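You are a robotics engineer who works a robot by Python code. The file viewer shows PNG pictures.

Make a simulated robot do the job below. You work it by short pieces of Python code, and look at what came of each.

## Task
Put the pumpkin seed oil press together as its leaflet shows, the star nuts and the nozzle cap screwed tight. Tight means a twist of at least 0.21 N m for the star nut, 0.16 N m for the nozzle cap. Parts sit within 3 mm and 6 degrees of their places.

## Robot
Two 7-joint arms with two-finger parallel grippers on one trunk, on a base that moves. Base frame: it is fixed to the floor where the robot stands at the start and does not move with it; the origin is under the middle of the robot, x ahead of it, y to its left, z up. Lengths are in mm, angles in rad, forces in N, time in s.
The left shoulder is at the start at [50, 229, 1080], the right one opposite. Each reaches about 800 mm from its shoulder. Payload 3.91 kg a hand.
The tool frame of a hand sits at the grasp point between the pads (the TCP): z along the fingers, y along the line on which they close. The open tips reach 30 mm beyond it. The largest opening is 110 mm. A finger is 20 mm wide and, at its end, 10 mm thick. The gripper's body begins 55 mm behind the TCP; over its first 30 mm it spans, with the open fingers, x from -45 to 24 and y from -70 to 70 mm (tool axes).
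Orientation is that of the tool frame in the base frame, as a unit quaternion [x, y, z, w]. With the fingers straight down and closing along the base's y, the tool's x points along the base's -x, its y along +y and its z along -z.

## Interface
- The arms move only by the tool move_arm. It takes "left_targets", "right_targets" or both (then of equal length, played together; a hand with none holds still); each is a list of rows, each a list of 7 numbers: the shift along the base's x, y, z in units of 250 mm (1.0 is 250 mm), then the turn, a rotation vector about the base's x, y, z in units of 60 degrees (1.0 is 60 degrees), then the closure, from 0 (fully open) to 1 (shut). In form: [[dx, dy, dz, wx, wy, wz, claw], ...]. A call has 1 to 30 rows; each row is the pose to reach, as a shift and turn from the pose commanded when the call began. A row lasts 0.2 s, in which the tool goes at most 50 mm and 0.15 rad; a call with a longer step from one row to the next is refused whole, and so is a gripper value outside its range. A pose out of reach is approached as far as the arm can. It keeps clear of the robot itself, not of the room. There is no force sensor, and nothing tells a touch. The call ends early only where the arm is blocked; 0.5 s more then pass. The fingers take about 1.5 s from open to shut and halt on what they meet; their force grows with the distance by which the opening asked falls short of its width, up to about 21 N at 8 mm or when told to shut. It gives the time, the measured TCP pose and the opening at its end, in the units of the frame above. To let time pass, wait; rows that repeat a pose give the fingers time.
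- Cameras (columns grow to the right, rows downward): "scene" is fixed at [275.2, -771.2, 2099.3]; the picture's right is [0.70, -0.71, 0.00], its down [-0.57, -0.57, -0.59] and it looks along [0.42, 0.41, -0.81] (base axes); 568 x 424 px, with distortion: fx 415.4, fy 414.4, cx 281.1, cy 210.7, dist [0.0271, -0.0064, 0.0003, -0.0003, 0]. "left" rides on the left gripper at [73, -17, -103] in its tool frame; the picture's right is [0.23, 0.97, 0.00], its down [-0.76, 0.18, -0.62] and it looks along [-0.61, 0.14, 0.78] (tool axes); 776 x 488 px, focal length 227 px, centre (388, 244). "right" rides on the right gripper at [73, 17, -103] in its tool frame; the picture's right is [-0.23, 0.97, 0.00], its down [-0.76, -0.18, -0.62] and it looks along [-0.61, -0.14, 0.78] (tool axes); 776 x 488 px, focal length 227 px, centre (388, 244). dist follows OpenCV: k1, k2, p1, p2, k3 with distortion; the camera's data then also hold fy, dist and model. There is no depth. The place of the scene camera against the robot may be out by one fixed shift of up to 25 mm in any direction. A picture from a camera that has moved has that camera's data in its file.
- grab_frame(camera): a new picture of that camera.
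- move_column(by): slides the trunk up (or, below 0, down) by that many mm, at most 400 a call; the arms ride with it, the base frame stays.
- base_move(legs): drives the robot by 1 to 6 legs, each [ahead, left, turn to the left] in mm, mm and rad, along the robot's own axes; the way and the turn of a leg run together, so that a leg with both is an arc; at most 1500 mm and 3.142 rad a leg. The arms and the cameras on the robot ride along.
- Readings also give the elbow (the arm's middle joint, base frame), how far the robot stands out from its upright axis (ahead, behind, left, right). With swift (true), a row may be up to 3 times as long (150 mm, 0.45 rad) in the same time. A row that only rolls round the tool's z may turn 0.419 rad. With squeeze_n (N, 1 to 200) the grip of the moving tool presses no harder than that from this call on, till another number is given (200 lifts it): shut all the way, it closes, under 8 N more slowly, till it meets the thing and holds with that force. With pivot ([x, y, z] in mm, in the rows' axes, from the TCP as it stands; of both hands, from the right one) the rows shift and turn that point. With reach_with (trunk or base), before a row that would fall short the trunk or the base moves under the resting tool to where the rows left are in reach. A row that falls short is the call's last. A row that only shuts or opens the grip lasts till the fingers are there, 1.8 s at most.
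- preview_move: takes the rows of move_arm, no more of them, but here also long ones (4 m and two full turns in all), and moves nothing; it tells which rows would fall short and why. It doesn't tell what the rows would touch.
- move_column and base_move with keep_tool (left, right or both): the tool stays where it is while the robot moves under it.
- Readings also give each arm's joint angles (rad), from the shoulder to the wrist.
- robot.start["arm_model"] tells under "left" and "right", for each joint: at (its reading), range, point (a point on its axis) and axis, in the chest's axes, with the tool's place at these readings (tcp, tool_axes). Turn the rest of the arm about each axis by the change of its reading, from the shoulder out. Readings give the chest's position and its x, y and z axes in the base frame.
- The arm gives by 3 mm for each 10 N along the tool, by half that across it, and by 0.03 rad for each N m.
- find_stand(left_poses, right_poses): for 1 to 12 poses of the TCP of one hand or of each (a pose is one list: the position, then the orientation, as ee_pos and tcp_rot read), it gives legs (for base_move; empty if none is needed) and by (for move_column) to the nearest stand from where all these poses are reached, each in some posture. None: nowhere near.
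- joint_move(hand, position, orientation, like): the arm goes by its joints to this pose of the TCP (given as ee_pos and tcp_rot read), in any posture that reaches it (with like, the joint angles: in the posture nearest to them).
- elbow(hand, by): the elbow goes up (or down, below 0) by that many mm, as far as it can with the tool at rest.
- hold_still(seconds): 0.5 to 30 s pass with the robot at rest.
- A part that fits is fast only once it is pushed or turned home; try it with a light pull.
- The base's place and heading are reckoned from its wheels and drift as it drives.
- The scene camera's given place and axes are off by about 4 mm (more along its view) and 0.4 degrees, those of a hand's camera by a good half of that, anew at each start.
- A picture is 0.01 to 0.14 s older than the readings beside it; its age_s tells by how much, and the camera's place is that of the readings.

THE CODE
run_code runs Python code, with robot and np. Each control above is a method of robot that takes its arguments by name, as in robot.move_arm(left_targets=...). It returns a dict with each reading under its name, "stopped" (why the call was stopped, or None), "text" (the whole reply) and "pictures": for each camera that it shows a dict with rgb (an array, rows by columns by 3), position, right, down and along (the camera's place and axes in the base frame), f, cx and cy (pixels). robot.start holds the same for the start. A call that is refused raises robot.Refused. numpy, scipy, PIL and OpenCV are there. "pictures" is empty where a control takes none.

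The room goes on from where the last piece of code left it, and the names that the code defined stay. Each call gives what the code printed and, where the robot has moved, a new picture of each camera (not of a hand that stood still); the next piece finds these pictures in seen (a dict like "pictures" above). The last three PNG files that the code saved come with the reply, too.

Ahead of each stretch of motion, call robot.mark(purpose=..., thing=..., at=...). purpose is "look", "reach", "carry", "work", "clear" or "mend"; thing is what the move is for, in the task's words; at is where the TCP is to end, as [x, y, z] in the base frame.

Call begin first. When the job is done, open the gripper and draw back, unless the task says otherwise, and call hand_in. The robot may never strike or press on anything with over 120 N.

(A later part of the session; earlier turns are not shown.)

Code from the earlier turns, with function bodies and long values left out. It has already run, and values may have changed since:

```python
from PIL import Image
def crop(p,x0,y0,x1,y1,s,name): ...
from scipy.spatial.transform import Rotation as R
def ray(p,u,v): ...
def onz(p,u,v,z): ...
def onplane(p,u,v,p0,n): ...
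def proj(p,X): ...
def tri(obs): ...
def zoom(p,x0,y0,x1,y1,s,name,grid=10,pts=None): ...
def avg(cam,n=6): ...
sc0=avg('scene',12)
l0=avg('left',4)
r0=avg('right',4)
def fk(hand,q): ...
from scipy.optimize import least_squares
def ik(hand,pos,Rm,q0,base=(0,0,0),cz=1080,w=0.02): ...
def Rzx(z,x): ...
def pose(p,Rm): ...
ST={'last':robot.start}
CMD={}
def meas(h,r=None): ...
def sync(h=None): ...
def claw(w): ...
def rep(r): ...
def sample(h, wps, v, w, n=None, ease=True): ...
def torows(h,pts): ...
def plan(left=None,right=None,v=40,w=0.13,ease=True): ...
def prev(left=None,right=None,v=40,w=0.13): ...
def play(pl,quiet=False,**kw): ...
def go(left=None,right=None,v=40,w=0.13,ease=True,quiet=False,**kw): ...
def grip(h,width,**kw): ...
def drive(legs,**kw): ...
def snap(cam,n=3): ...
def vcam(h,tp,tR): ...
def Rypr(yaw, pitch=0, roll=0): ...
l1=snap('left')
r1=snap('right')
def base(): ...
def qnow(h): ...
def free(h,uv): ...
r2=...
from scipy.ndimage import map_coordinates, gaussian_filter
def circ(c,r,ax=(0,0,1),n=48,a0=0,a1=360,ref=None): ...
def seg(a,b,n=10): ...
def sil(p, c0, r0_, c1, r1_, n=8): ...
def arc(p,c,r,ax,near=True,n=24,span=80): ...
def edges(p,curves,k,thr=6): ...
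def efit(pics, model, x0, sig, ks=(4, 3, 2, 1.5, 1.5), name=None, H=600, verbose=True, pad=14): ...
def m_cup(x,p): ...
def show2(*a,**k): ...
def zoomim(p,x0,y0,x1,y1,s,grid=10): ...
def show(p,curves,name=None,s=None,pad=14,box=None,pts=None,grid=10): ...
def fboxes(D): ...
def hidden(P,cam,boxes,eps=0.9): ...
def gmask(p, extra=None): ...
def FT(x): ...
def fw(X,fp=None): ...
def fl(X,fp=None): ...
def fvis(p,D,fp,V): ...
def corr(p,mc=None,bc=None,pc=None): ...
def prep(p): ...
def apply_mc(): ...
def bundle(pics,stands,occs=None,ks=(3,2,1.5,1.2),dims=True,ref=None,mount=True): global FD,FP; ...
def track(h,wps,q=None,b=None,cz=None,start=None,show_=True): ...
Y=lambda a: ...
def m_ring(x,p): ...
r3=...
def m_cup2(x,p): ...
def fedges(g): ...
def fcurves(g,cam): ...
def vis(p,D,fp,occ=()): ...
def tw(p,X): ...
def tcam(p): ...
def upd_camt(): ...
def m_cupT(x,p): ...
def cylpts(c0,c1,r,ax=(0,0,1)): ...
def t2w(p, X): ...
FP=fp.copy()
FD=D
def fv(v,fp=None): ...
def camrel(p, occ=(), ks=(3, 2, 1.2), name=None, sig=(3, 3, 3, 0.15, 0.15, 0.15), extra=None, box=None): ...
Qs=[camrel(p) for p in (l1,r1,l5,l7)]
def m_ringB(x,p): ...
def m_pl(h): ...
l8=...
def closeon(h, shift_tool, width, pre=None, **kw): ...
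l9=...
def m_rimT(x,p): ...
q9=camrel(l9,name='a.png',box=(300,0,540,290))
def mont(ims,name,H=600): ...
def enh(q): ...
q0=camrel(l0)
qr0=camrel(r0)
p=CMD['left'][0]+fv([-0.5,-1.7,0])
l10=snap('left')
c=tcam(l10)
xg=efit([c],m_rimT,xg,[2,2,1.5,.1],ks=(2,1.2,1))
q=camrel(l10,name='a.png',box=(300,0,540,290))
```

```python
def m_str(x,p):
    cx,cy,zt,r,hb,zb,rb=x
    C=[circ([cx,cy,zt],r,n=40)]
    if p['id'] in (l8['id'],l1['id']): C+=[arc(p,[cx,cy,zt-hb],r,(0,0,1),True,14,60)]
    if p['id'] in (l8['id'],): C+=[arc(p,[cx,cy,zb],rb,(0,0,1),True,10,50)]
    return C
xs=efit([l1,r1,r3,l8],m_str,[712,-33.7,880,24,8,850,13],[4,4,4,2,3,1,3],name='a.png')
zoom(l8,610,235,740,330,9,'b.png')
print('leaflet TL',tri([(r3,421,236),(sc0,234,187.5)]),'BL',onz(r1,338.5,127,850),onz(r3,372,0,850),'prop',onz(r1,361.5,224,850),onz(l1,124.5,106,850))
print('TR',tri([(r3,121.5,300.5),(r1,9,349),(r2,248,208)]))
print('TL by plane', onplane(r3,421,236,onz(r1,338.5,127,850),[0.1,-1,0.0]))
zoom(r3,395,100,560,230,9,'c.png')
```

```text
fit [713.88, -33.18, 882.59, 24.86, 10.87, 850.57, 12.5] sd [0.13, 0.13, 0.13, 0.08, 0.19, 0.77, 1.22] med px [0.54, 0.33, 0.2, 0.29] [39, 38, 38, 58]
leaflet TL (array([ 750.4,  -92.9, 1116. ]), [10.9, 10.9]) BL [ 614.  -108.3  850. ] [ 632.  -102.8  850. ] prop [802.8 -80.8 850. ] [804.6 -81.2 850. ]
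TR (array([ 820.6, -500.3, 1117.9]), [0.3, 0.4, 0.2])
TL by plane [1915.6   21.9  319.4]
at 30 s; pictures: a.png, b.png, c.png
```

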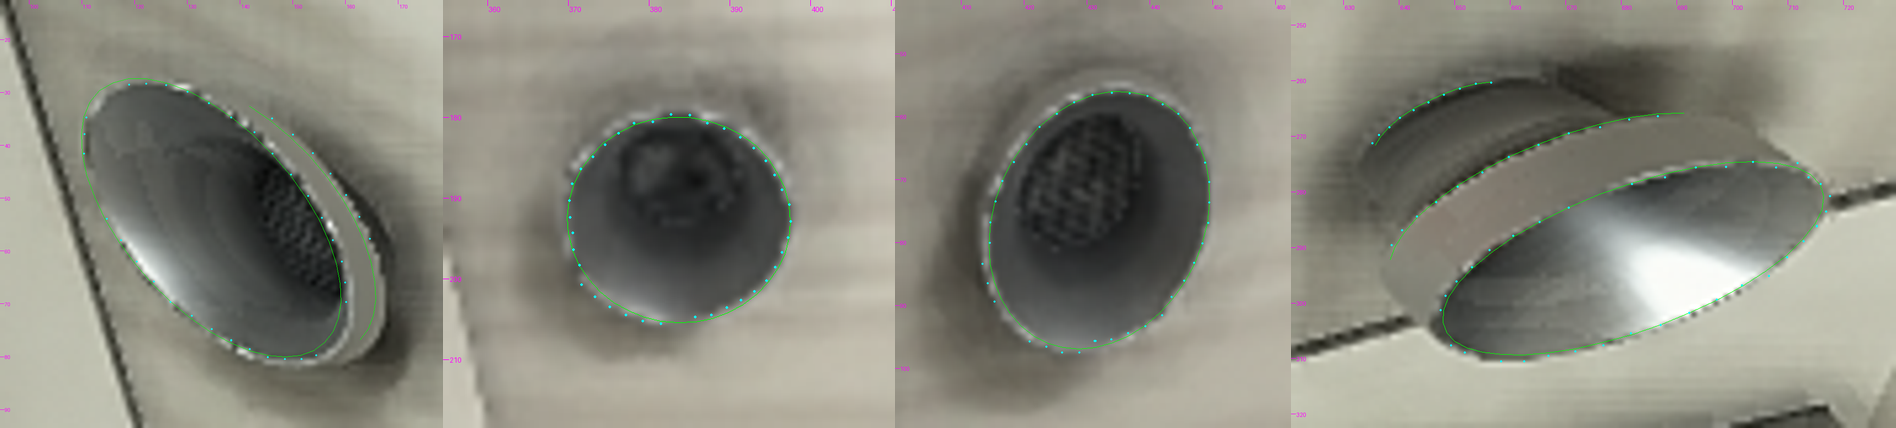

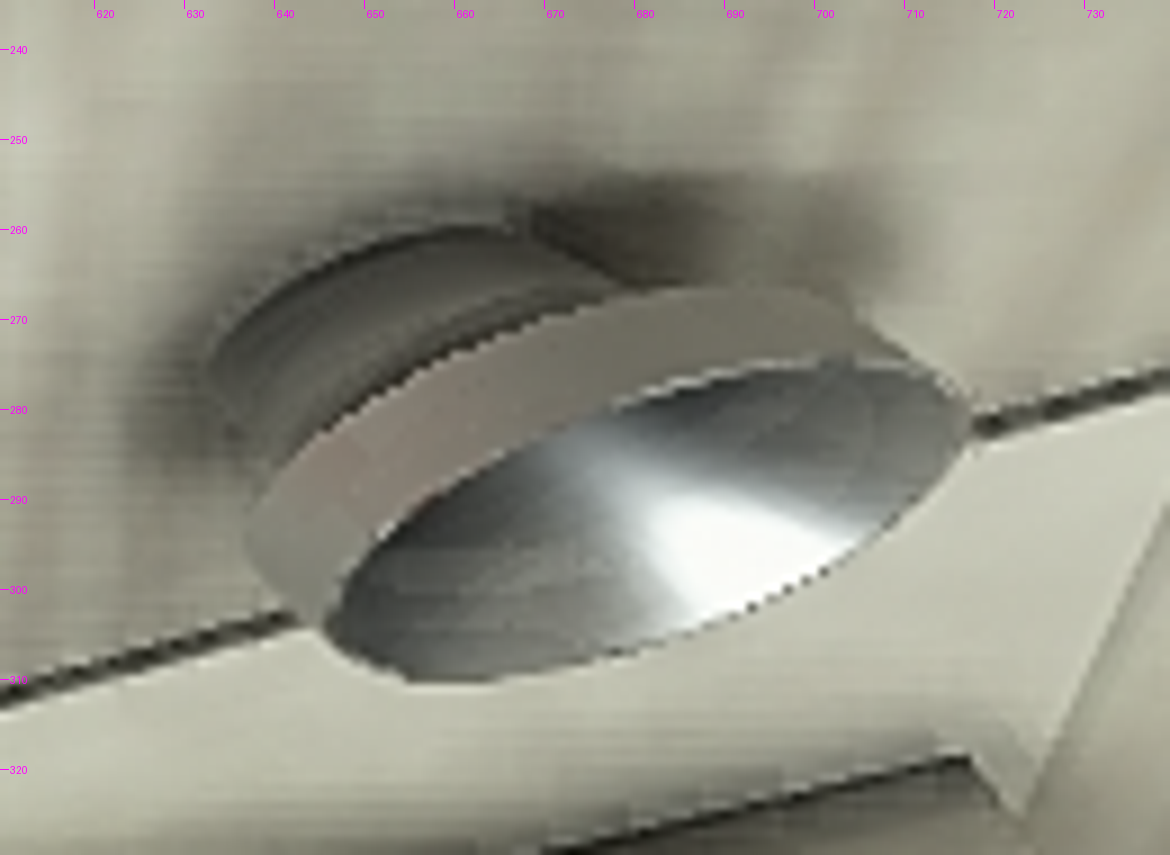

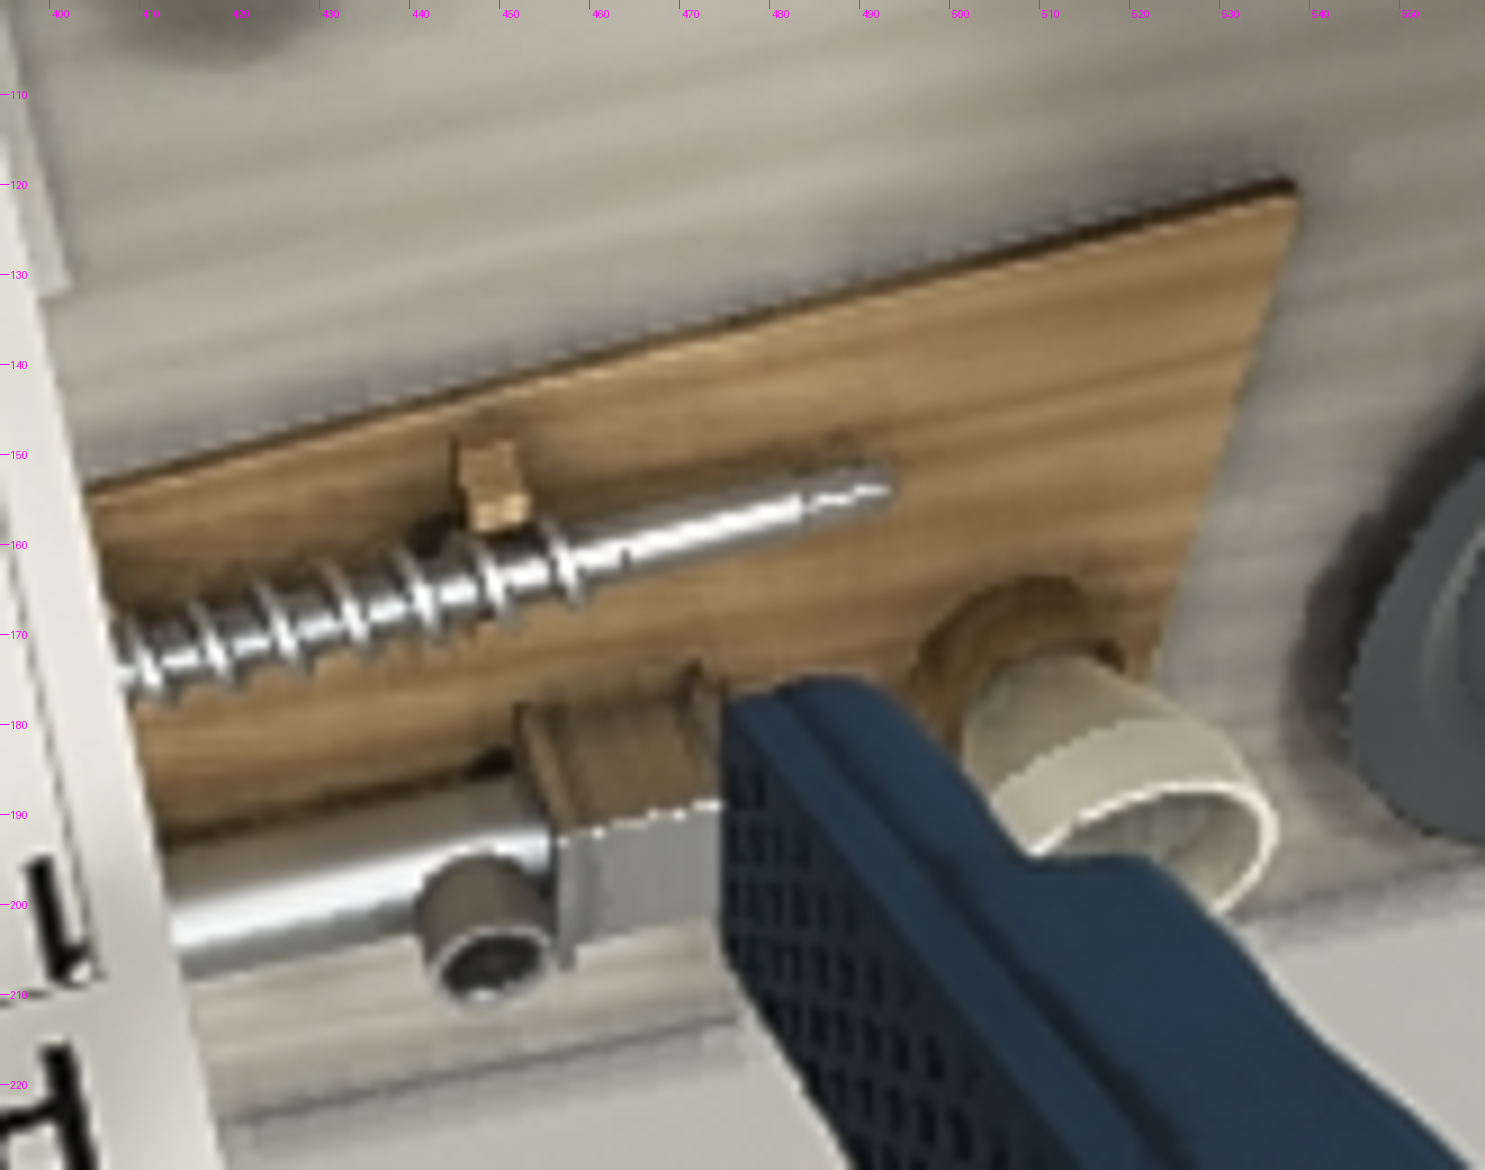

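```python
print('port top',tri([(r3,448.7,206.3),(l1,162.7,225.3)]))
print('flange top near',tri([(r3,456,192.5),(l1,182.3,214.7)]),'far',tri([(r3,457.3,207.3),(l1,185,235)]),'bottom',tri([(r3,452.3,178),(l1,198.7,202.3)]))
print('flange2 bottom',tri([(r3,472,173.3),(l1,221.5,209)]))
print('auger end',tri([(r3,493.3,153.3),(l1,233,193.5),(r1,437.5,255)]),'step',tri([(r3,483.5,155.5),(l1,219,189.8),(r1,429.8,255.3)]),'tip',tri([(l1,88.5,149.5),(r1,347.7,260.7)]))
print('board',tri([(r3,538.5,121),(r1,474.7,235)]),tri([(l1,88,124),(r1,341,244)]))
print('nozzle end',[onz(r2,667,36.5,z) for z in (875,880,885,890)])
def m_bar0(x,p):
    e=np.array([x[0],x[1],x[2]]); d=np.array([-np.sin(np.radians(x[3])),np.cos(np.radians(x[3])),0])
    if p['id']==r2['id']: return [circ(e,x[5],d,24)]+sil(p,e+d*25,x[4],e+d*60,x[4])
    if p['id']==l1['id']: return sil(p,e+d*25,x[4],e+d*90,x[4])
    return sil(p,e+d*62,x[4],e+d*90,x[4])
xb0=efit([l1,r2,r3],m_bar0,[955,-118,882,5.8,17,15.5],[8,8,5,2,2,2],ks=(5,3,2,1.2),name='a.png')
```

```text
port top (array([950.4,   3.5, 919.1]), [0.0, 0.0])
flange top near (array([930.6,  21.5, 899.9]), [0.4, 0.4]) far (array([972.8,  28. , 905.4]), [0.5, 0.5]) bottom (array([927.3,  22.8, 857.7]), [0.1, 0.1])
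flange2 bottom (array([919.4,  64. , 861.5]), [0.1, 0.1])
auger end (array([860.5,  88.2, 880.4]), [0.8, 0.9, 1.3]) step (array([859.2,  69.1, 884.7]), [0.4, 0.5, 0.2]) tip (array([ 881.6, -113.2,  882.2]), [0.4, 0.4])
board (array([822.9, 167.4, 857.4]), [0.8, 0.8]) (array([ 855.6, -129.8,  855.8]), [1.0, 1.0])
nozzle end [array([ 965.4, -103.7,  875. ]), array([ 962.7, -106.7,  880. ]), array([ 959.9, -109.6,  885. ]), array([ 957.1, -112.5,  890. ])]
fit [958.23, -114.67, 878.45, 6.79, 15.16, 15.62] sd [1.08, 1.18, 1.96, 0.65, 0.21, 0.25] med px [0.09, 0.26, 0.11] [14, 16, 16]
at 30 s; pictures: a.png
```

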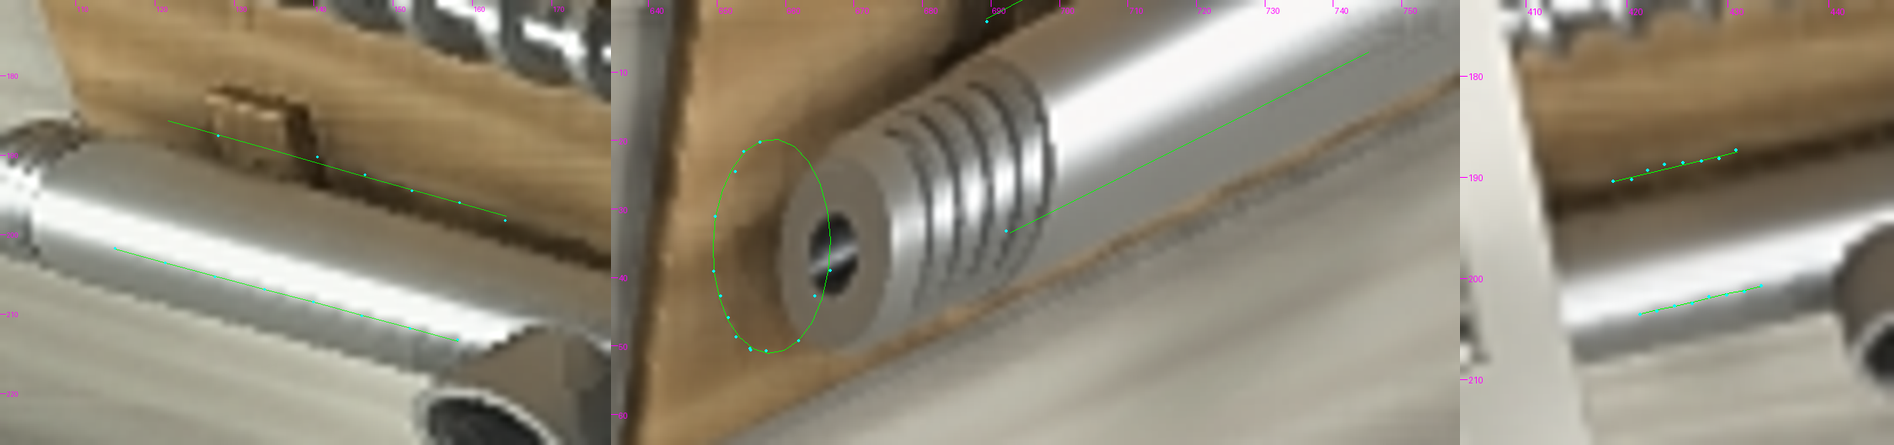

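```python
p=CMD['left'][0].copy()
Rs=Rypr(275.8,12); zs=Rs[:,2]
G=np.array([713.9,-33.2,878.])-zs*19
print(G)
L=[(p+[0,0,75],None),(fw([-90,50,190]),Rypr(275.8,4)),([660,120,1030],Rypr(275.8,10)),(G-zs*70,Rs),(G,Rs)]
r=prev(left=L)
track('left',[(x[0],x[1] if x[1] is not None else CMD['left'][1]) for x in L])
```

```text
[713.5 -29.3 896.6]
18 rows: every row is in reach
left [ 720.1  378.2 1003.5] [1.92, 0.42, -2.1, 0.97, -1.09, 1.46, 1.85] err 0.0 elbow [ 422.5  413.4 1218.4]
left [ 633.1  348.9 1043.9] [2.13, 0.68, -2.09, 1.48, -1.07, 1.44, 2.08] err 0.0 elbow [ 350.5  466.2 1253.6]
left [ 660.  120. 1030.] [2.05, 0.23, -1.96, 1.42, -0.95, 1.26, 2.45] err 0.0 elbow [ 438.3  354.8 1261.2]
left [712.  -14.8 965.1] [1.83, -0.23, -1.96, 0.91, -0.95, 1.23, 2.43] err 0.0 elbow [ 486.9  223.2 1196.1]
left [713.5 -29.3 896.6] [1.69, -0.3, -2.02, 0.84, -1.0, 1.14, 2.41] err 0.0 elbow [ 492.   204.6 1154.9]
at 30 s; pictures: scene
```

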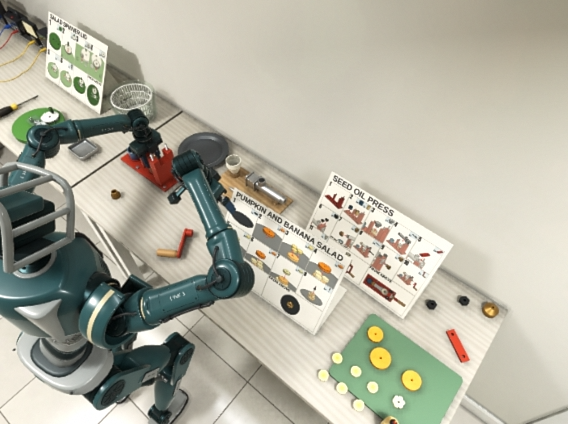

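```python
robot.mark(purpose='clear',thing='amber oil glass',at=list(p+[0,0,75]))
go(left=[(p+[0,0,3],None,claw(64))],v=1.5,ease=False,quiet=True)
robot.mark(purpose='reach',thing='strainer',at=list(G))
L=[(p+[0,0,70],None),(fw([-100,55,185]),Rypr(275.8,4)),([660,120,1020],Rypr(275.8,10),claw(76)),(G-zs*60,Rs),(G-zs*22,Rs,None,20)]
Rr=[([585,-250,1185],Rypr(20,18,0)),(None,None,None)]
pl=plan(left=L); n=len(pl['left']); rr=sample('right',Rr,40,0.13); pl['right']=rr+[rr[-1]]*(n-len(rr))
print(robot.preview_move(**{h+'_targets':torows(h,pl[h]) for h in pl})['text'])
play(pl); l11=snap('left'); r4=snap('right'); apply_mc()
c=tcam(l11); c.pop('mask')
axT=l11['tR'].T@np.array([0,0,1.])
def m_strT(x,p): return [circ(x[:3],x[3],axT,n=40),arc(p,x[:3]-axT*x[4],x[3],axT,True,16,60)]
x0=(np.array([713.9,-33.2,882.6])-l11['tp'])@l11['tR']; print(x0)
xs=efit([c],m_strT,np.r_[x0,26,10.5],[3,3,2,.5,1],name='a.png')
```

```text
every row is in reach
t 34.5 stopped None base [193.1, 1.8, 0.253] chest z 1130.3
  left [714.1 -26.4 919.4] err [ 1.1 -1.7  1.3] 0.2deg w 75.8 elbow [490.3, 206.0, 1163.4] q [1.716, -0.279, -1.979, 0.836, -1.018, 1.183, 2.419]
  right [ 587.3 -250.3 1184.3] err [ 2.3 -0.3 -0.7] 0.2deg w 110.0 elbow [418.1, -489.1, 1189.0] q [2.473, 1.386, -1.646, 2.1, -1.183, 1.923, -2.45]
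[ 1.  -0.9 37.4]
fit [1.9, -0.41, 38.08, 25.67, 11.89] sd [0.78, 0.2, 1.55, 0.29, 0.34] med px [0.27] [55]
at 35 s; pictures: scene, right, left, a.png
```

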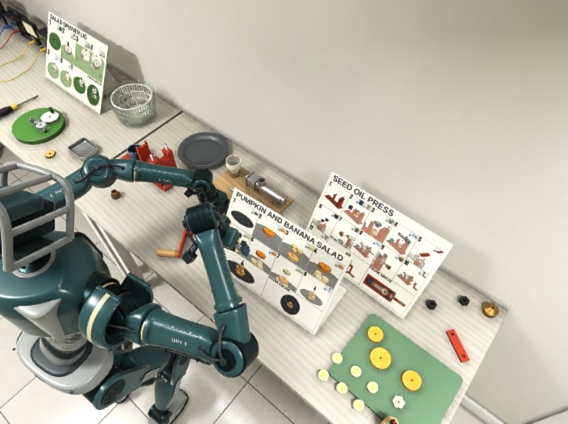

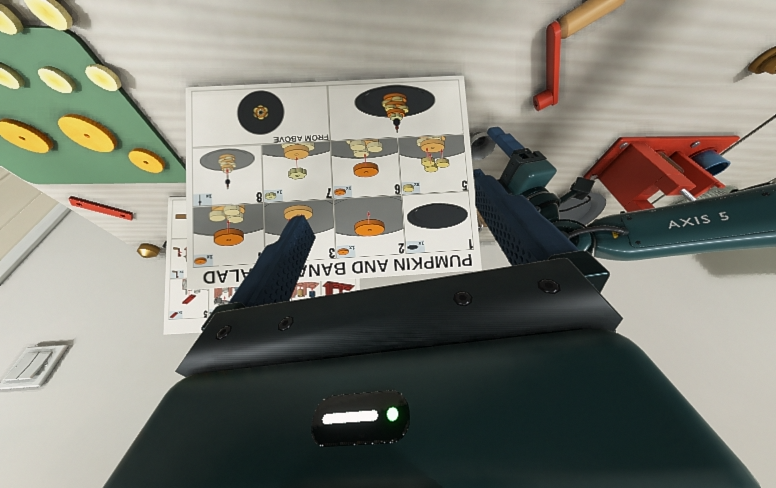

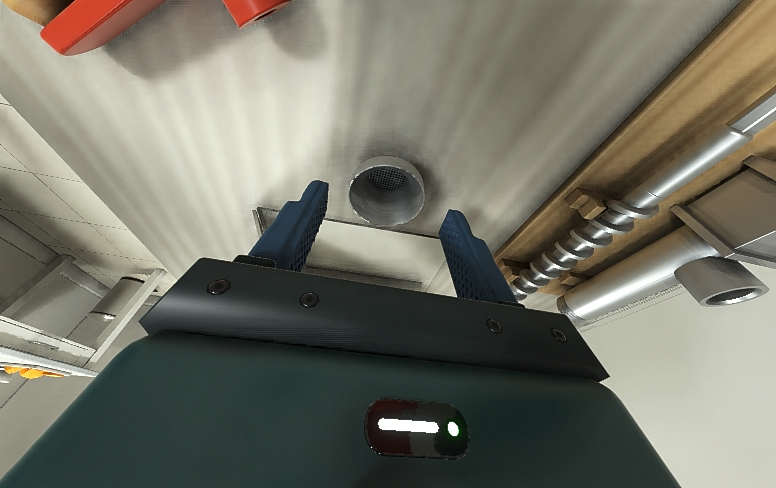

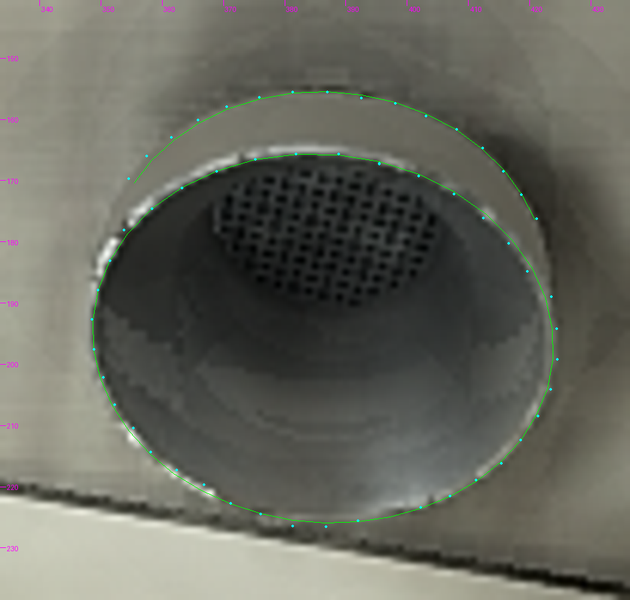

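```python
p=CMD['left'][0]+Rs@np.array([0.8,-1.1,24])
go(left=[(p,None,claw(66))],v=15,quiet=True)
grip('left',40)
if 48<ST['last']['left_width']<54:
    off=zs*14   # rim centre from the TCP
    T=fw([0,69.5,0]); T[2]=965; T=T-off
    robot.mark(purpose='carry',thing='strainer',at=list(T-[0,0,30]))
    A=fw([-115,65,0]); A[2]=1000
    L=[(p-zs*55,None),([650,110,1000],None),([612,280,1005],None),(A,None),(T+[0,0,12],None),(T,None,None,15)]
    r=prev(left=L)
    if 'short' not in r['text']:
        go(left=L); l12=snap('left'); apply_mc()
        c=tcam(l12); c.pop('mask')
        xs=efit([c],m_strT,[1,0.7,14,25.7,11.9],[3,3,1.5,.2,.4],name='a.png')
```

```text
t 36.8 stopped None base [193.1, 1.8, 0.253] chest z 1130.3
  left [712.3 -29.8 894.5] err [-0.1 -0.8  0. ] 0.2deg w 51.4 elbow [490.0, 205.6, 1153.6] q [1.67, -0.297, -2.002, 0.819, -1.035, 1.152, 2.417]
  right [ 587.3 -250.3 1184.3] err [ 2.3 -0.3 -0.7] 0.2deg w 110.0 elbow [418.1, -489.1, 1189.0] q [2.473, 1.386, -1.646, 2.1, -1.183, 1.923, -2.45]
18 rows: every row is in reach
t 40.9 stopped None base [193.1, 1.8, 0.253] chest z 1132.0
  left [721.7 380.2 978.7] err [ 1.3 -0.2  0. ] 0.1deg w 51.1 elbow [420.6, 431.3, 1190.3] q [1.813, 0.492, -2.005, 0.915, -1.0, 1.417, 1.747]
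  right [ 587.2 -250.3 1184.3] err [ 2.2 -0.3 -0.7] 0.2deg w 110.0 elbow [418.1, -489.1, 1189.0] q [2.471, 1.388, -1.646, 2.103, -1.185, 1.922, -2.45]
fit [0.41, 0.84, 13.33, 25.74, 11.96] sd [0.48, 0.14, 0.78, 0.17, 0.24] med px [0.26] [52]
at 41 s; pictures: scene, left, a.png
```

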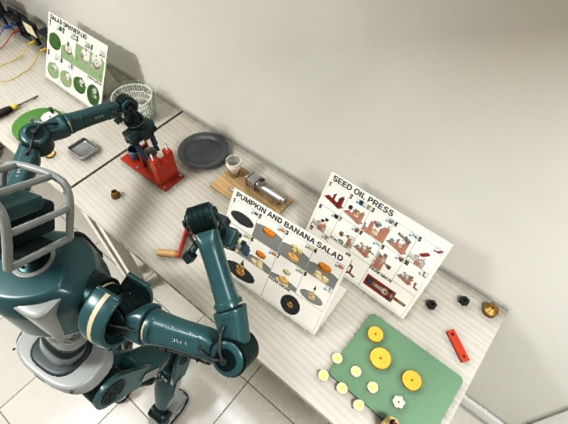

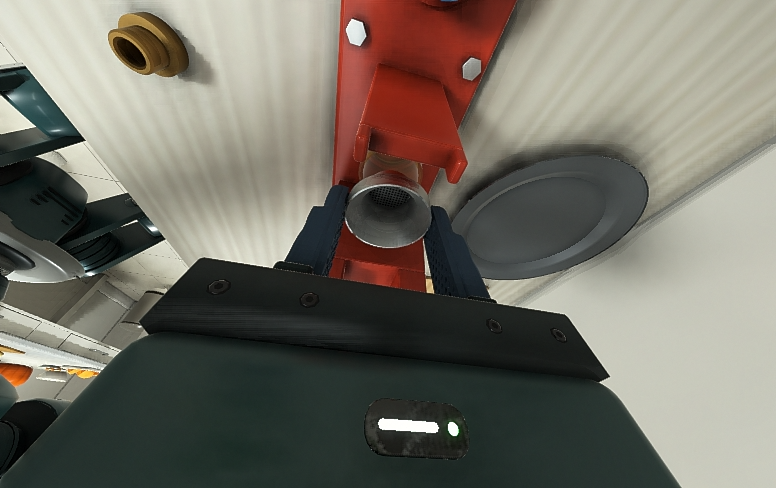

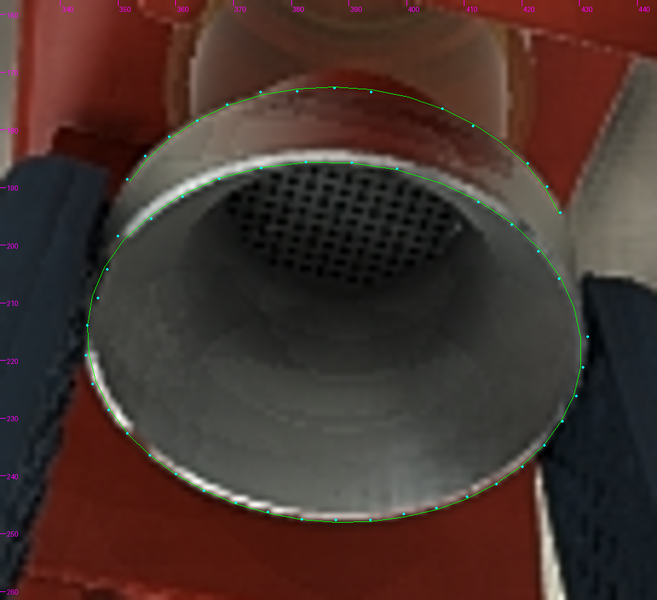

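```python
gmask(l12,[tw(l12,cylpts([0,0,12],[-5,0,40],27)),fw(cylpts([0,186,8],[0,186,52],32)),fw(cylpts([0,69,8],[0,69,68],24))])
q=camrel(l12)
s=fl(t2w(q,xs[:3])); print('strainer rim',s)
show(q,[circ(fw([0,69,67]),23),circ(fw([0,69,67]),20.3)],'a.png',box=(340,130,440,200))
p=CMD['left'][0]+fv([0-s[0],69.3-s[1],0])
go(left=[(p+[0,0,-8],None),(p+[0,0,82-s[2]],None)],v=8)
l13=snap('left'); apply_mc()
c=tcam(l13); c.pop('mask'); xs=efit([c],m_strT,xs,[3,3,1.5,.2,.4],ks=(2,1.2))
gmask(l13,[tw(l13,cylpts([0,0,12],[-5,0,40],27)),fw(cylpts([0,186,8],[0,186,52],32)),fw(cylpts([0,69,8],[0,69,68],24))])
q=camrel(l13); s=fl(t2w(q,xs[:3])); print('strainer rim',s)
```

```text
camrel shift [-0.3 -0.7  0.5] rot [-0.09, 0.14, -0.08] sd [0.22, 0.37, 0.31] med 0.28 n 58
strainer rim [  0.3  67.3 110.8]
t 42.3 stopped None base [193.1, 1.8, 0.253] chest z 1132.0
  left [721.  381.5 950.7] err [ 1.1 -0.9  0.8] 0.1deg w 51.1 elbow [417.7, 434.0, 1177.8] q [1.765, 0.497, -2.009, 0.918, -1.012, 1.368, 1.737]
  right [ 587.3 -250.3 1184.2] err [ 2.3 -0.3 -0.8] 0.2deg w 110.0 elbow [418.1, -489.1, 1189.0] q [2.471, 1.388, -1.646, 2.103, -1.185, 1.922, -2.45]
fit [0.16, 1.06, 13.79, 25.72, 11.75] sd [0.52, 0.17, 0.8, 0.17, 0.35] med px [0.24] [30]
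camrel shift [-0.1 -0.2 -0.1] rot [-0.04, -0.02, -0.11] sd [0.2, 0.33, 0.25] med 0.18 n 46
strainer rim [ 0.8 68.6 81.5]
at 42 s; pictures: scene, left, a.png
```

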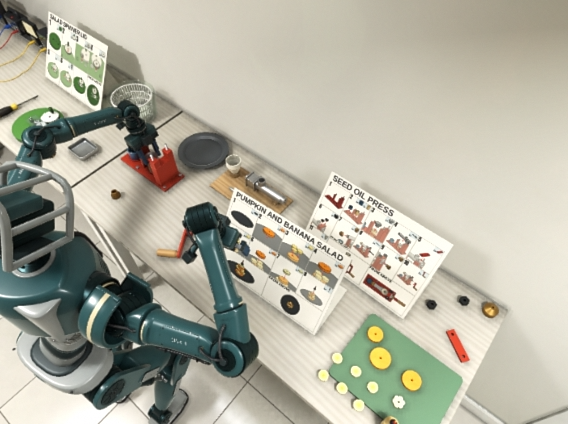

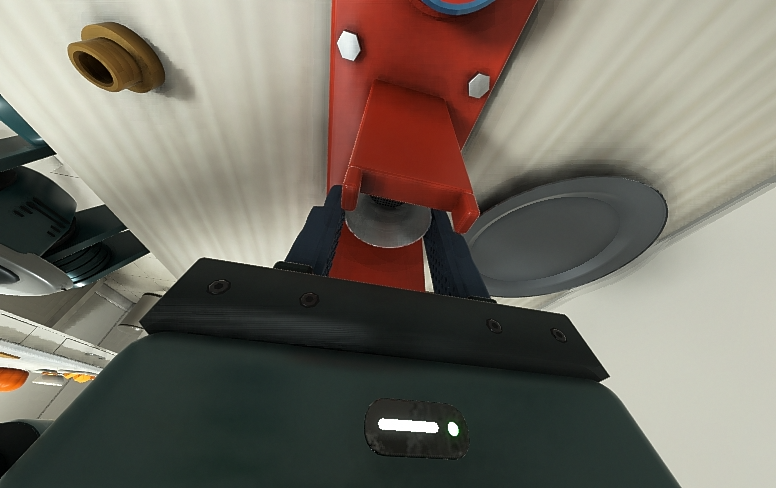

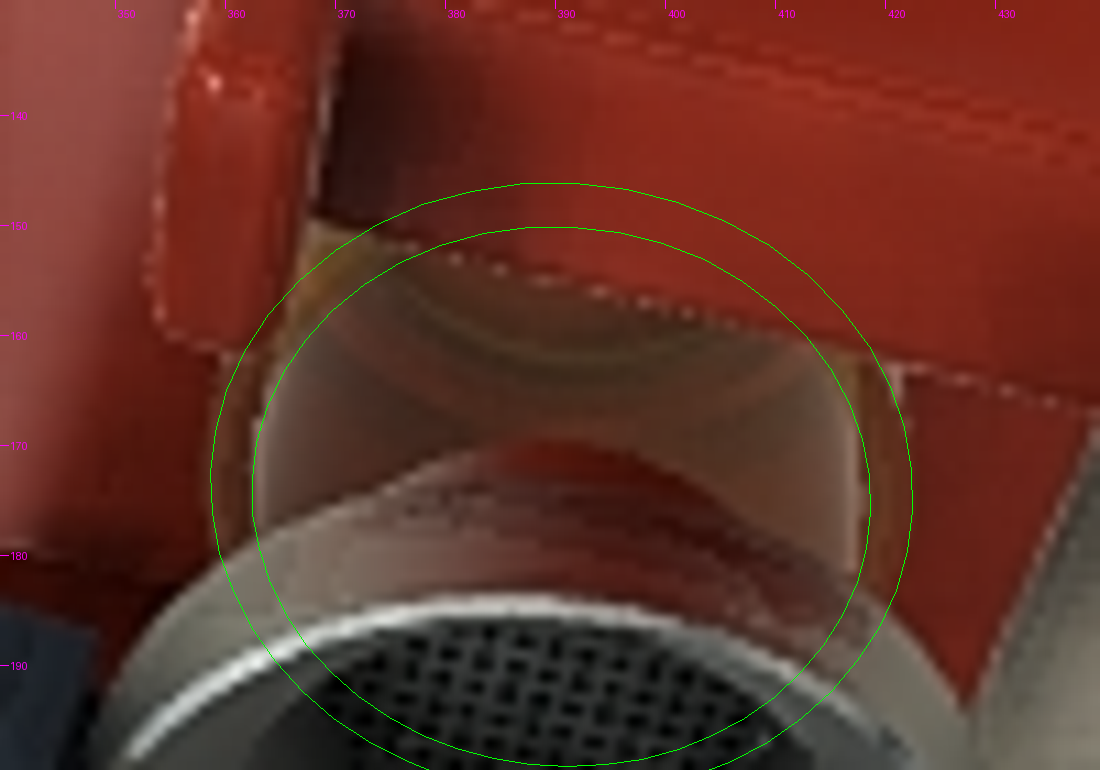

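```python
go(left=[(CMD['left'][0]+fv([-0.6,0.3,-4]),None)],v=4,ease=False)
l14=snap('left'); apply_mc()
c=tcam(l14); c.pop('mask'); xs=efit([c],m_strT,xs,[3,3,1.5,.2,.4],ks=(2,1.2))
gmask(l14,[tw(l14,cylpts([0,0,12],[-5,0,40],27)),fw(cylpts([0,186,8],[0,186,52],32)),fw(cylpts([0,69,8],[0,69,68],24))])
q=camrel(l14); s=fl(t2w(q,xs[:3])); print('strainer rim',s)
```

```text
t 43.2 stopped None base [193.1, 1.8, 0.253] chest z 1132.0
  left [720.  382.3 946.4] err [ 0.7 -0.3  0.5] 0.1deg w 51.1 elbow [420.0, 434.5, 1175.6] q [1.759, 0.501, -2.011, 0.922, -1.016, 1.361, 1.737]
  right [ 587.3 -250.4 1184.2] err [ 2.3 -0.4 -0.8] 0.2deg w 110.0 elbow [418.1, -489.1, 1189.0] q [2.471, 1.388, -1.646, 2.103, -1.185, 1.922, -2.45]
fit [0.38, 1.21, 13.73, 25.75, 11.6] sd [0.51, 0.17, 0.8, 0.17, 0.33] med px [0.18] [27]
camrel shift [ 1.1  0.2 -0.3] rot [-0.02, -0.01, -0.07] sd [0.2, 0.35, 0.26] med 0.19 n 45
strainer rim [ 0.2 69.6 77.8]
at 43 s; pictures: scene, left
```

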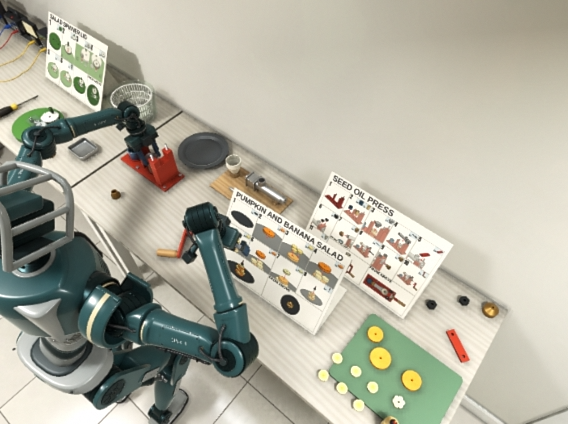

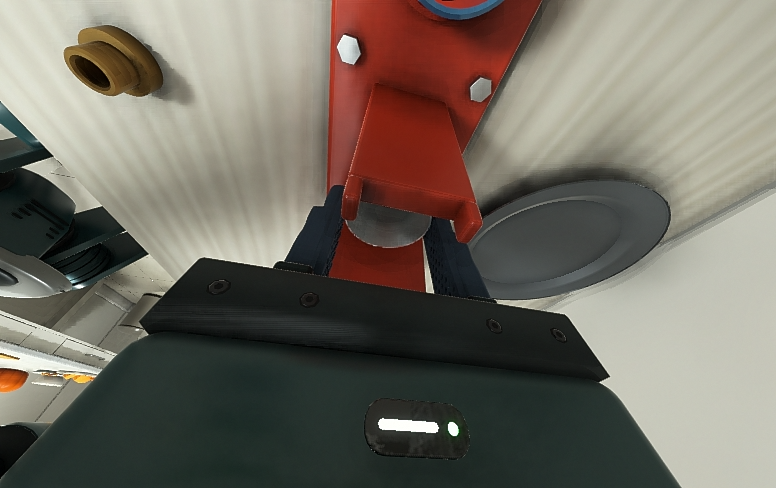

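```python
def leg_to(x,y,h,b=None):
    b=b or base(); d=R.from_euler('z',-b[2]).apply([x-b[0],y-b[1],0])[:2]; t=h-b[2]
    M=np.eye(2) if abs(t)<1e-6 else np.array([[np.sin(t)/t,-(1-np.cos(t))/t],[(1-np.cos(t))/t,np.sin(t)/t]])
    v=np.linalg.solve(M,d); return [float(v[0]),float(v[1]),float(t)]
S2=(230,-20,-0.6); print(leg_to(*S2))
p0=fw([0,85,205]); q=qnow('left')
for f in (0,.33,.66,1):
    b=np.array(base())*(1-f)+np.array(S2)*f; q,e1,e2=ik('left',p0,Rs,q,b,1130); print(np.round(q,2).tolist(),round(e1,1))
track('left',[([900,110,1060],Y(276)),([950,3,980],Y(276)),([950,3,896],Y(276)),([945,10,1000],Y(276)),([860,150,1070],Y(230)),([770,280,1080],Y(140)),([724,348,1070],Y(96)),([724,348,996],Y(96))],q=q,b=S2,cz=1130,start=(p0,Rs))
print(robot.find_stand(left_poses=[pose([950,3,896],Y(276)),pose([724,348,996],Y(96))])['text'])
```

```text
[41.35166510492236, -15.570403046368455, -0.853]
[1.92, 0.46, -1.98, 0.8, -0.97, 1.6, 1.71] 0.0
[2.12, 1.04, -2.04, 1.28, -1.12, 1.6, 1.9] 0.0
[2.26, 1.6, -1.88, 1.54, -1.39, 1.88, 1.99] 0.0
[1.77, 2.09, -1.27, 1.65, -1.42, 1.99, 1.9] 0.0
left [ 900.  110. 1060.] [1.71, 1.14, -1.38, 1.27, -1.61, 1.9, 2.41] err 0.0 elbow [ 674.7  284.8 1154.8]
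left [950.   3. 980.] [1.58, 0.79, -1.43, 0.89, -1.66, 1.69, 2.37] err 0.0 elbow [ 708.8  179.2 1135.5]
left [950.   3. 896.] [1.43, 0.79, -1.45, 0.89, -1.66, 1.53, 2.37] err 0.0 elbow [ 707.3  179.9 1100.3]
left [ 945.   10. 1000.] [1.62, 0.82, -1.42, 0.93, -1.66, 1.73, 2.39] err 0.0 elbow [ 707.3  188.1 1143. ]
left [ 860.  150. 1070.] [1.73, 1.31, -1.35, 1.48, -1.56, 1.95, 1.64] err 0.0 elbow [ 646.1  330.1 1149.5]
left [ 770.  280. 1080.] [1.04, 1.87, -0.74, 1.76, -1.35, 1.85, -0.11] err 0.0 elbow [ 519.9  422.6 1183. ]
left [ 724.  348. 1070.] [1.21, 2.11, -0.98, 1.82, -1.32, 1.78, -1.07] err 0.0 elbow [ 446.4  441.7 1192.1]
left [724. 348. 996.] [1.22, 2.14, -1.23, 1.9, -1.38, 1.55, -1.08] err 0.0 elbow [ 438.8  443.5 1188.2]
legs: [[75.0, 75.0, 0.0], [0.0, 0.0, -1.571]]
by: 0.0
at 43 s; pictures: scene
```

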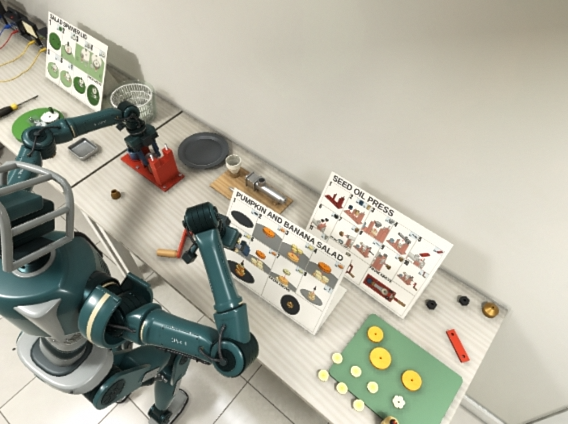

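```python
p=CMD['left'][0].copy()
robot.mark(purpose='clear',thing='strainer',at=list(fw([0,80,215])))
go(left=[(p+[0,0,2],None,claw(68))],v=1,ease=False,quiet=True)
go(left=[(p+[0,0,75],None),(fw([5,80,215]),Y(275.8))])
l15=snap('left'); apply_mc()
S2=(238,-25,-0.52)
robot.mark(purpose='reach',thing='barrel',at=[950,3,896])
drive([leg_to(*S2)],keep_tool='left')
l16=snap('left'); r5=snap('right'); apply_mc()
```

```text
t 45.3 stopped None base [193.1, 1.8, 0.253] chest z 1132.0
  left [ 724.3  388.6 1070. ] err [-0.3  0.1  1.1] 0.3deg w 68.0 elbow [428.5, 400.8, 1239.3] q [1.983, 0.377, -2.075, 0.812, -1.065, 1.599, 1.766]
  right [ 587.3 -250.4 1184.2] err [ 2.3 -0.4 -0.8] 0.2deg w 110.0 elbow [421.9, -488.7, 1192.4] q [2.471, 1.388, -1.646, 2.103, -1.185, 1.922, -2.45]
t 50.1 stopped None base [226.2, -11.9, -0.272] chest z 1130.1
  left [ 725.4  387.7 1069.5] err [0. 0. 0.] 0.0deg w 68.0 elbow [454.9, 480.1, 1169.6] q [2.588, 1.447, -2.279, 1.587, -1.45, 1.874, 2.058]
  right [ 439.4 -429.7 1183.7] err [0. 0. 0.] 0.0deg w 110.0 elbow [174.7, -548.8, 1191.2] q [2.473, 1.384, -1.644, 2.098, -1.183, 1.925, -2.45]
at 50 s; pictures: scene, right, left
```

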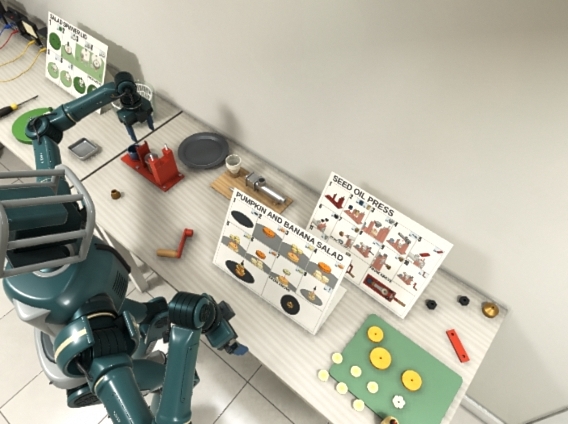

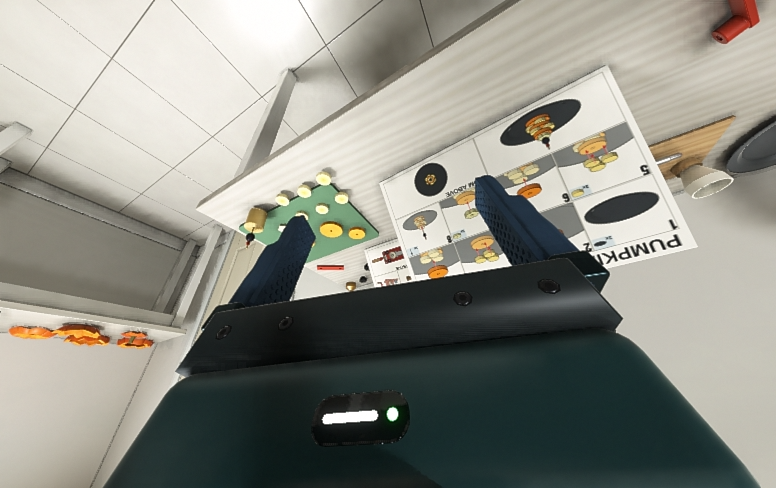

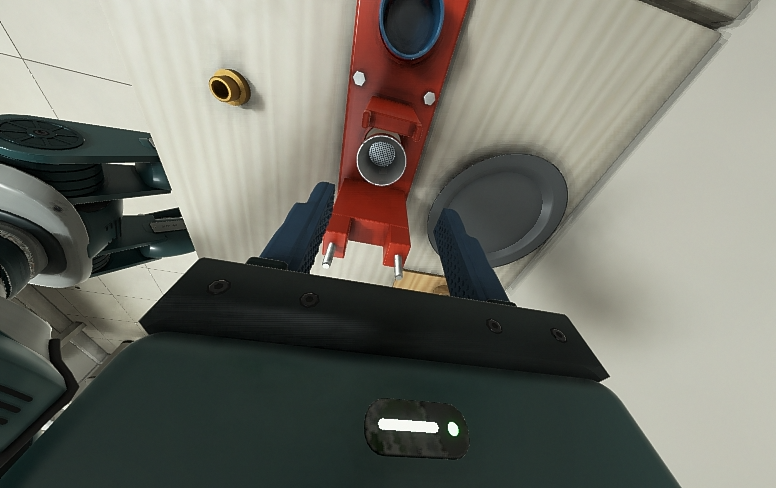

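```python
print(ST['last']['text'][-400:])
robot.mark(purpose='reach',thing='barrel',at=[950,3,896])
drive([leg_to(*S2)])
l17=snap('left'); apply_mc()
L=[([915,90,1050],Y(272)),([948,8,975],Y(276.3),claw(62))]
r=prev(left=L)
```

```text
]
right_width: 110.0
right_joint angles: [2.473, 1.384, -1.644, 2.098, -1.183, 1.925, -2.45]
right_elbow: [174.7, -548.8, 1191.2]
trunk travel left (down, up): [-350.0, 153.0]
robot x, y, heading: [226.2, -11.9, -0.272]
stands out: [436.0, 295.0, 610.0, 593.0]
chest position: [224.0, -12.6, 1130.1]
chest axes: [[0.9625, -0.2712, 0.0001], [0.2712, 0.9625, 0.0], [-0.0001, 0.0, 1.0]]
cut short: leg 1
t 51.5 stopped None base [232.0, -29.2, -0.522] chest z 1129.6
  left [ 819.9  239.7 1069.8] err [0. 0. 0.] 0.0deg w 68.0 elbow [577.4, 391.7, 1170.5] q [2.587, 1.445, -2.279, 1.587, -1.45, 1.874, 2.058]
  right [ 344.1 -482.7 1183.7] err [0. 0. 0.] 0.0deg w 110.0 elbow [58.3, -533.1, 1187.2] q [2.473, 1.384, -1.644, 2.098, -1.183, 1.925, -2.45]
10 rows: every row is in reach
at 52 s; pictures: scene, right, left
```

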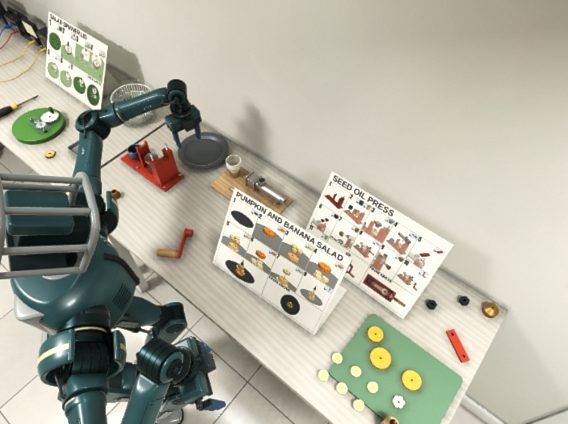

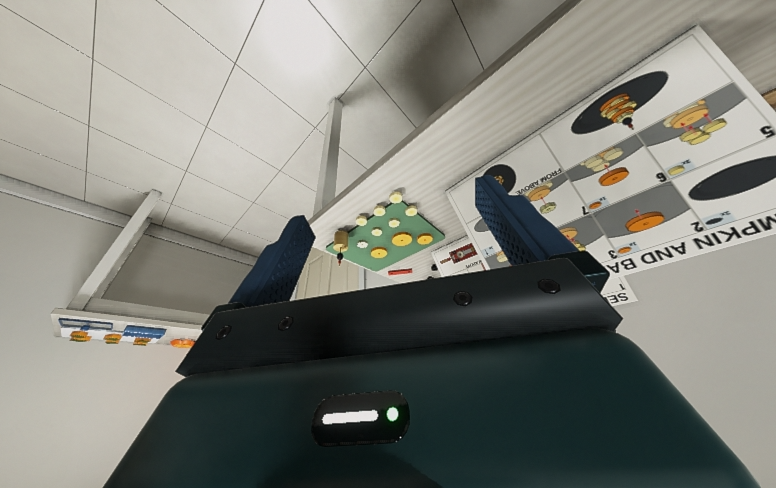

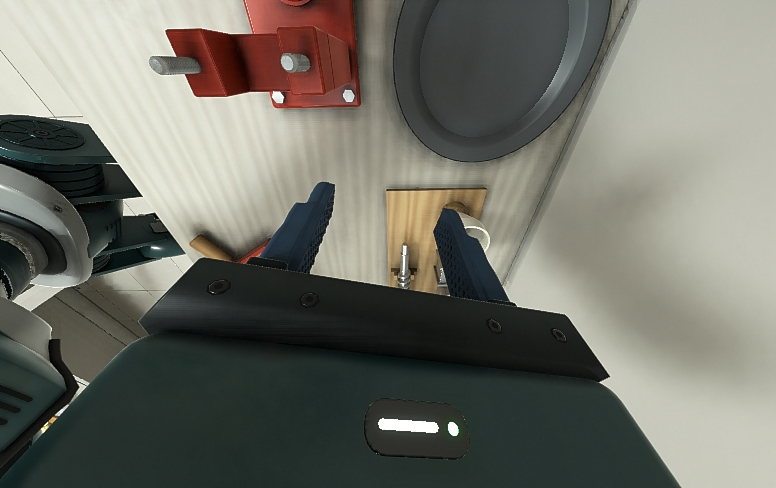

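```python
FP1=FP.copy()
def locate(pics,occ=(),ks=(6,4,2,1.2),sig=(15,15,1.0,1.0),name=None,fp0=None):
    x0=(FP if fp0 is None else np.array(fp0)).copy(); x=x0.copy()
    for k in ks:
        V=[vis(p,FD,x,occ) for p in pics]; E=[edges(p,fvis(p,FD,x,v),k,8) for p,v in zip(pics,V)]
        def rs(x): return np.concatenate([(((proj(p,np.vstack(fvis(p,FD,x,v)))-e[0])*e[1]).sum(1))[e[2]] for p,v,e in zip(pics,V,E)])
        def f(x):
            r=rs(x)/max(0.4,k/4); return np.r_[np.sign(r)*np.sqrt(np.log1p(r*r))*0.7,(x-x0)/np.array(sig)]
        x=least_squares(f,x).x
    print('FP',np.round(x,2).tolist(),'med %.2f n %d'%(np.median(np.abs(rs(x))),len(rs(x))))
    if name: mont([show(p,fvis(p,FD,x,v),pts=e[0][e[2]]) for p,v,e in zip(pics,V,E)],name,800)
    return x
CUPS=lambda fp=None:[fw(cylpts([0,186,8],[0,186,52],28),fp),fw(cylpts([0,69,8],[0,69,78],26),fp)]
for p in (l15,l16,l17): gmask(p,CUPS())
q15=camrel(l15)
def m_chk(x,p): return [circ(fw([x[0],x[1],x[2]]),25.7),circ(fw([x[3],x[4],x[5]]),27,a0=100,a1=260,ref=p['position']-fw([0,186,0])),circ(fw([x[3],x[4],x[5]]),24,a0=100,a1=260,ref=p['position']-fw([0,186,0]))]
qq=dict(q15); qq.pop('mask'); efit([qq],m_chk,[0,69,78,0,186,52],[3,3,2,3,3,1],ks=(2,1.2),name='a.png')
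FPn=locate([l17],name='b.png')
robot.mark(purpose='reach',thing='barrel',at=[950,3,896])
go(left=L); l18=snap('left'); apply_mc()
```

```text
camrel shift [-0.2 -0.8  0.5] rot [-0.07, 0.18, 0.05] sd [0.42, 0.55, 0.39] med 0.33 n 159
fit [-0.38, 70.51, 77.79, -0.31, 185.8, 51.97] sd [0.15, 0.29, 0.81, 0.19, 0.38, 1.0] med px [0.19] [74]
FP [727.54, 307.51, 854.86, 5.69] med 0.32 n 131
t 54.1 stopped None base [232.1, -29.3, -0.522] chest z 1128.0
  left [947.9   9.8 973.2] err [-0.1  1.8 -1.8] 0.2deg w 63.0 elbow [695.2, 171.1, 1191.4] q [1.854, 0.642, -2.119, 0.848, -1.15, 1.447, 2.318]
  right [ 344.  -482.8 1183.7] err [-0.1 -0.1  0. ] 0.0deg w 110.0 elbow [56.6, -532.5, 1189.7] q [2.475, 1.382, -1.644, 2.094, -1.182, 1.927, -2.45]
at 54 s; pictures: scene, left, a.png, b.png
```

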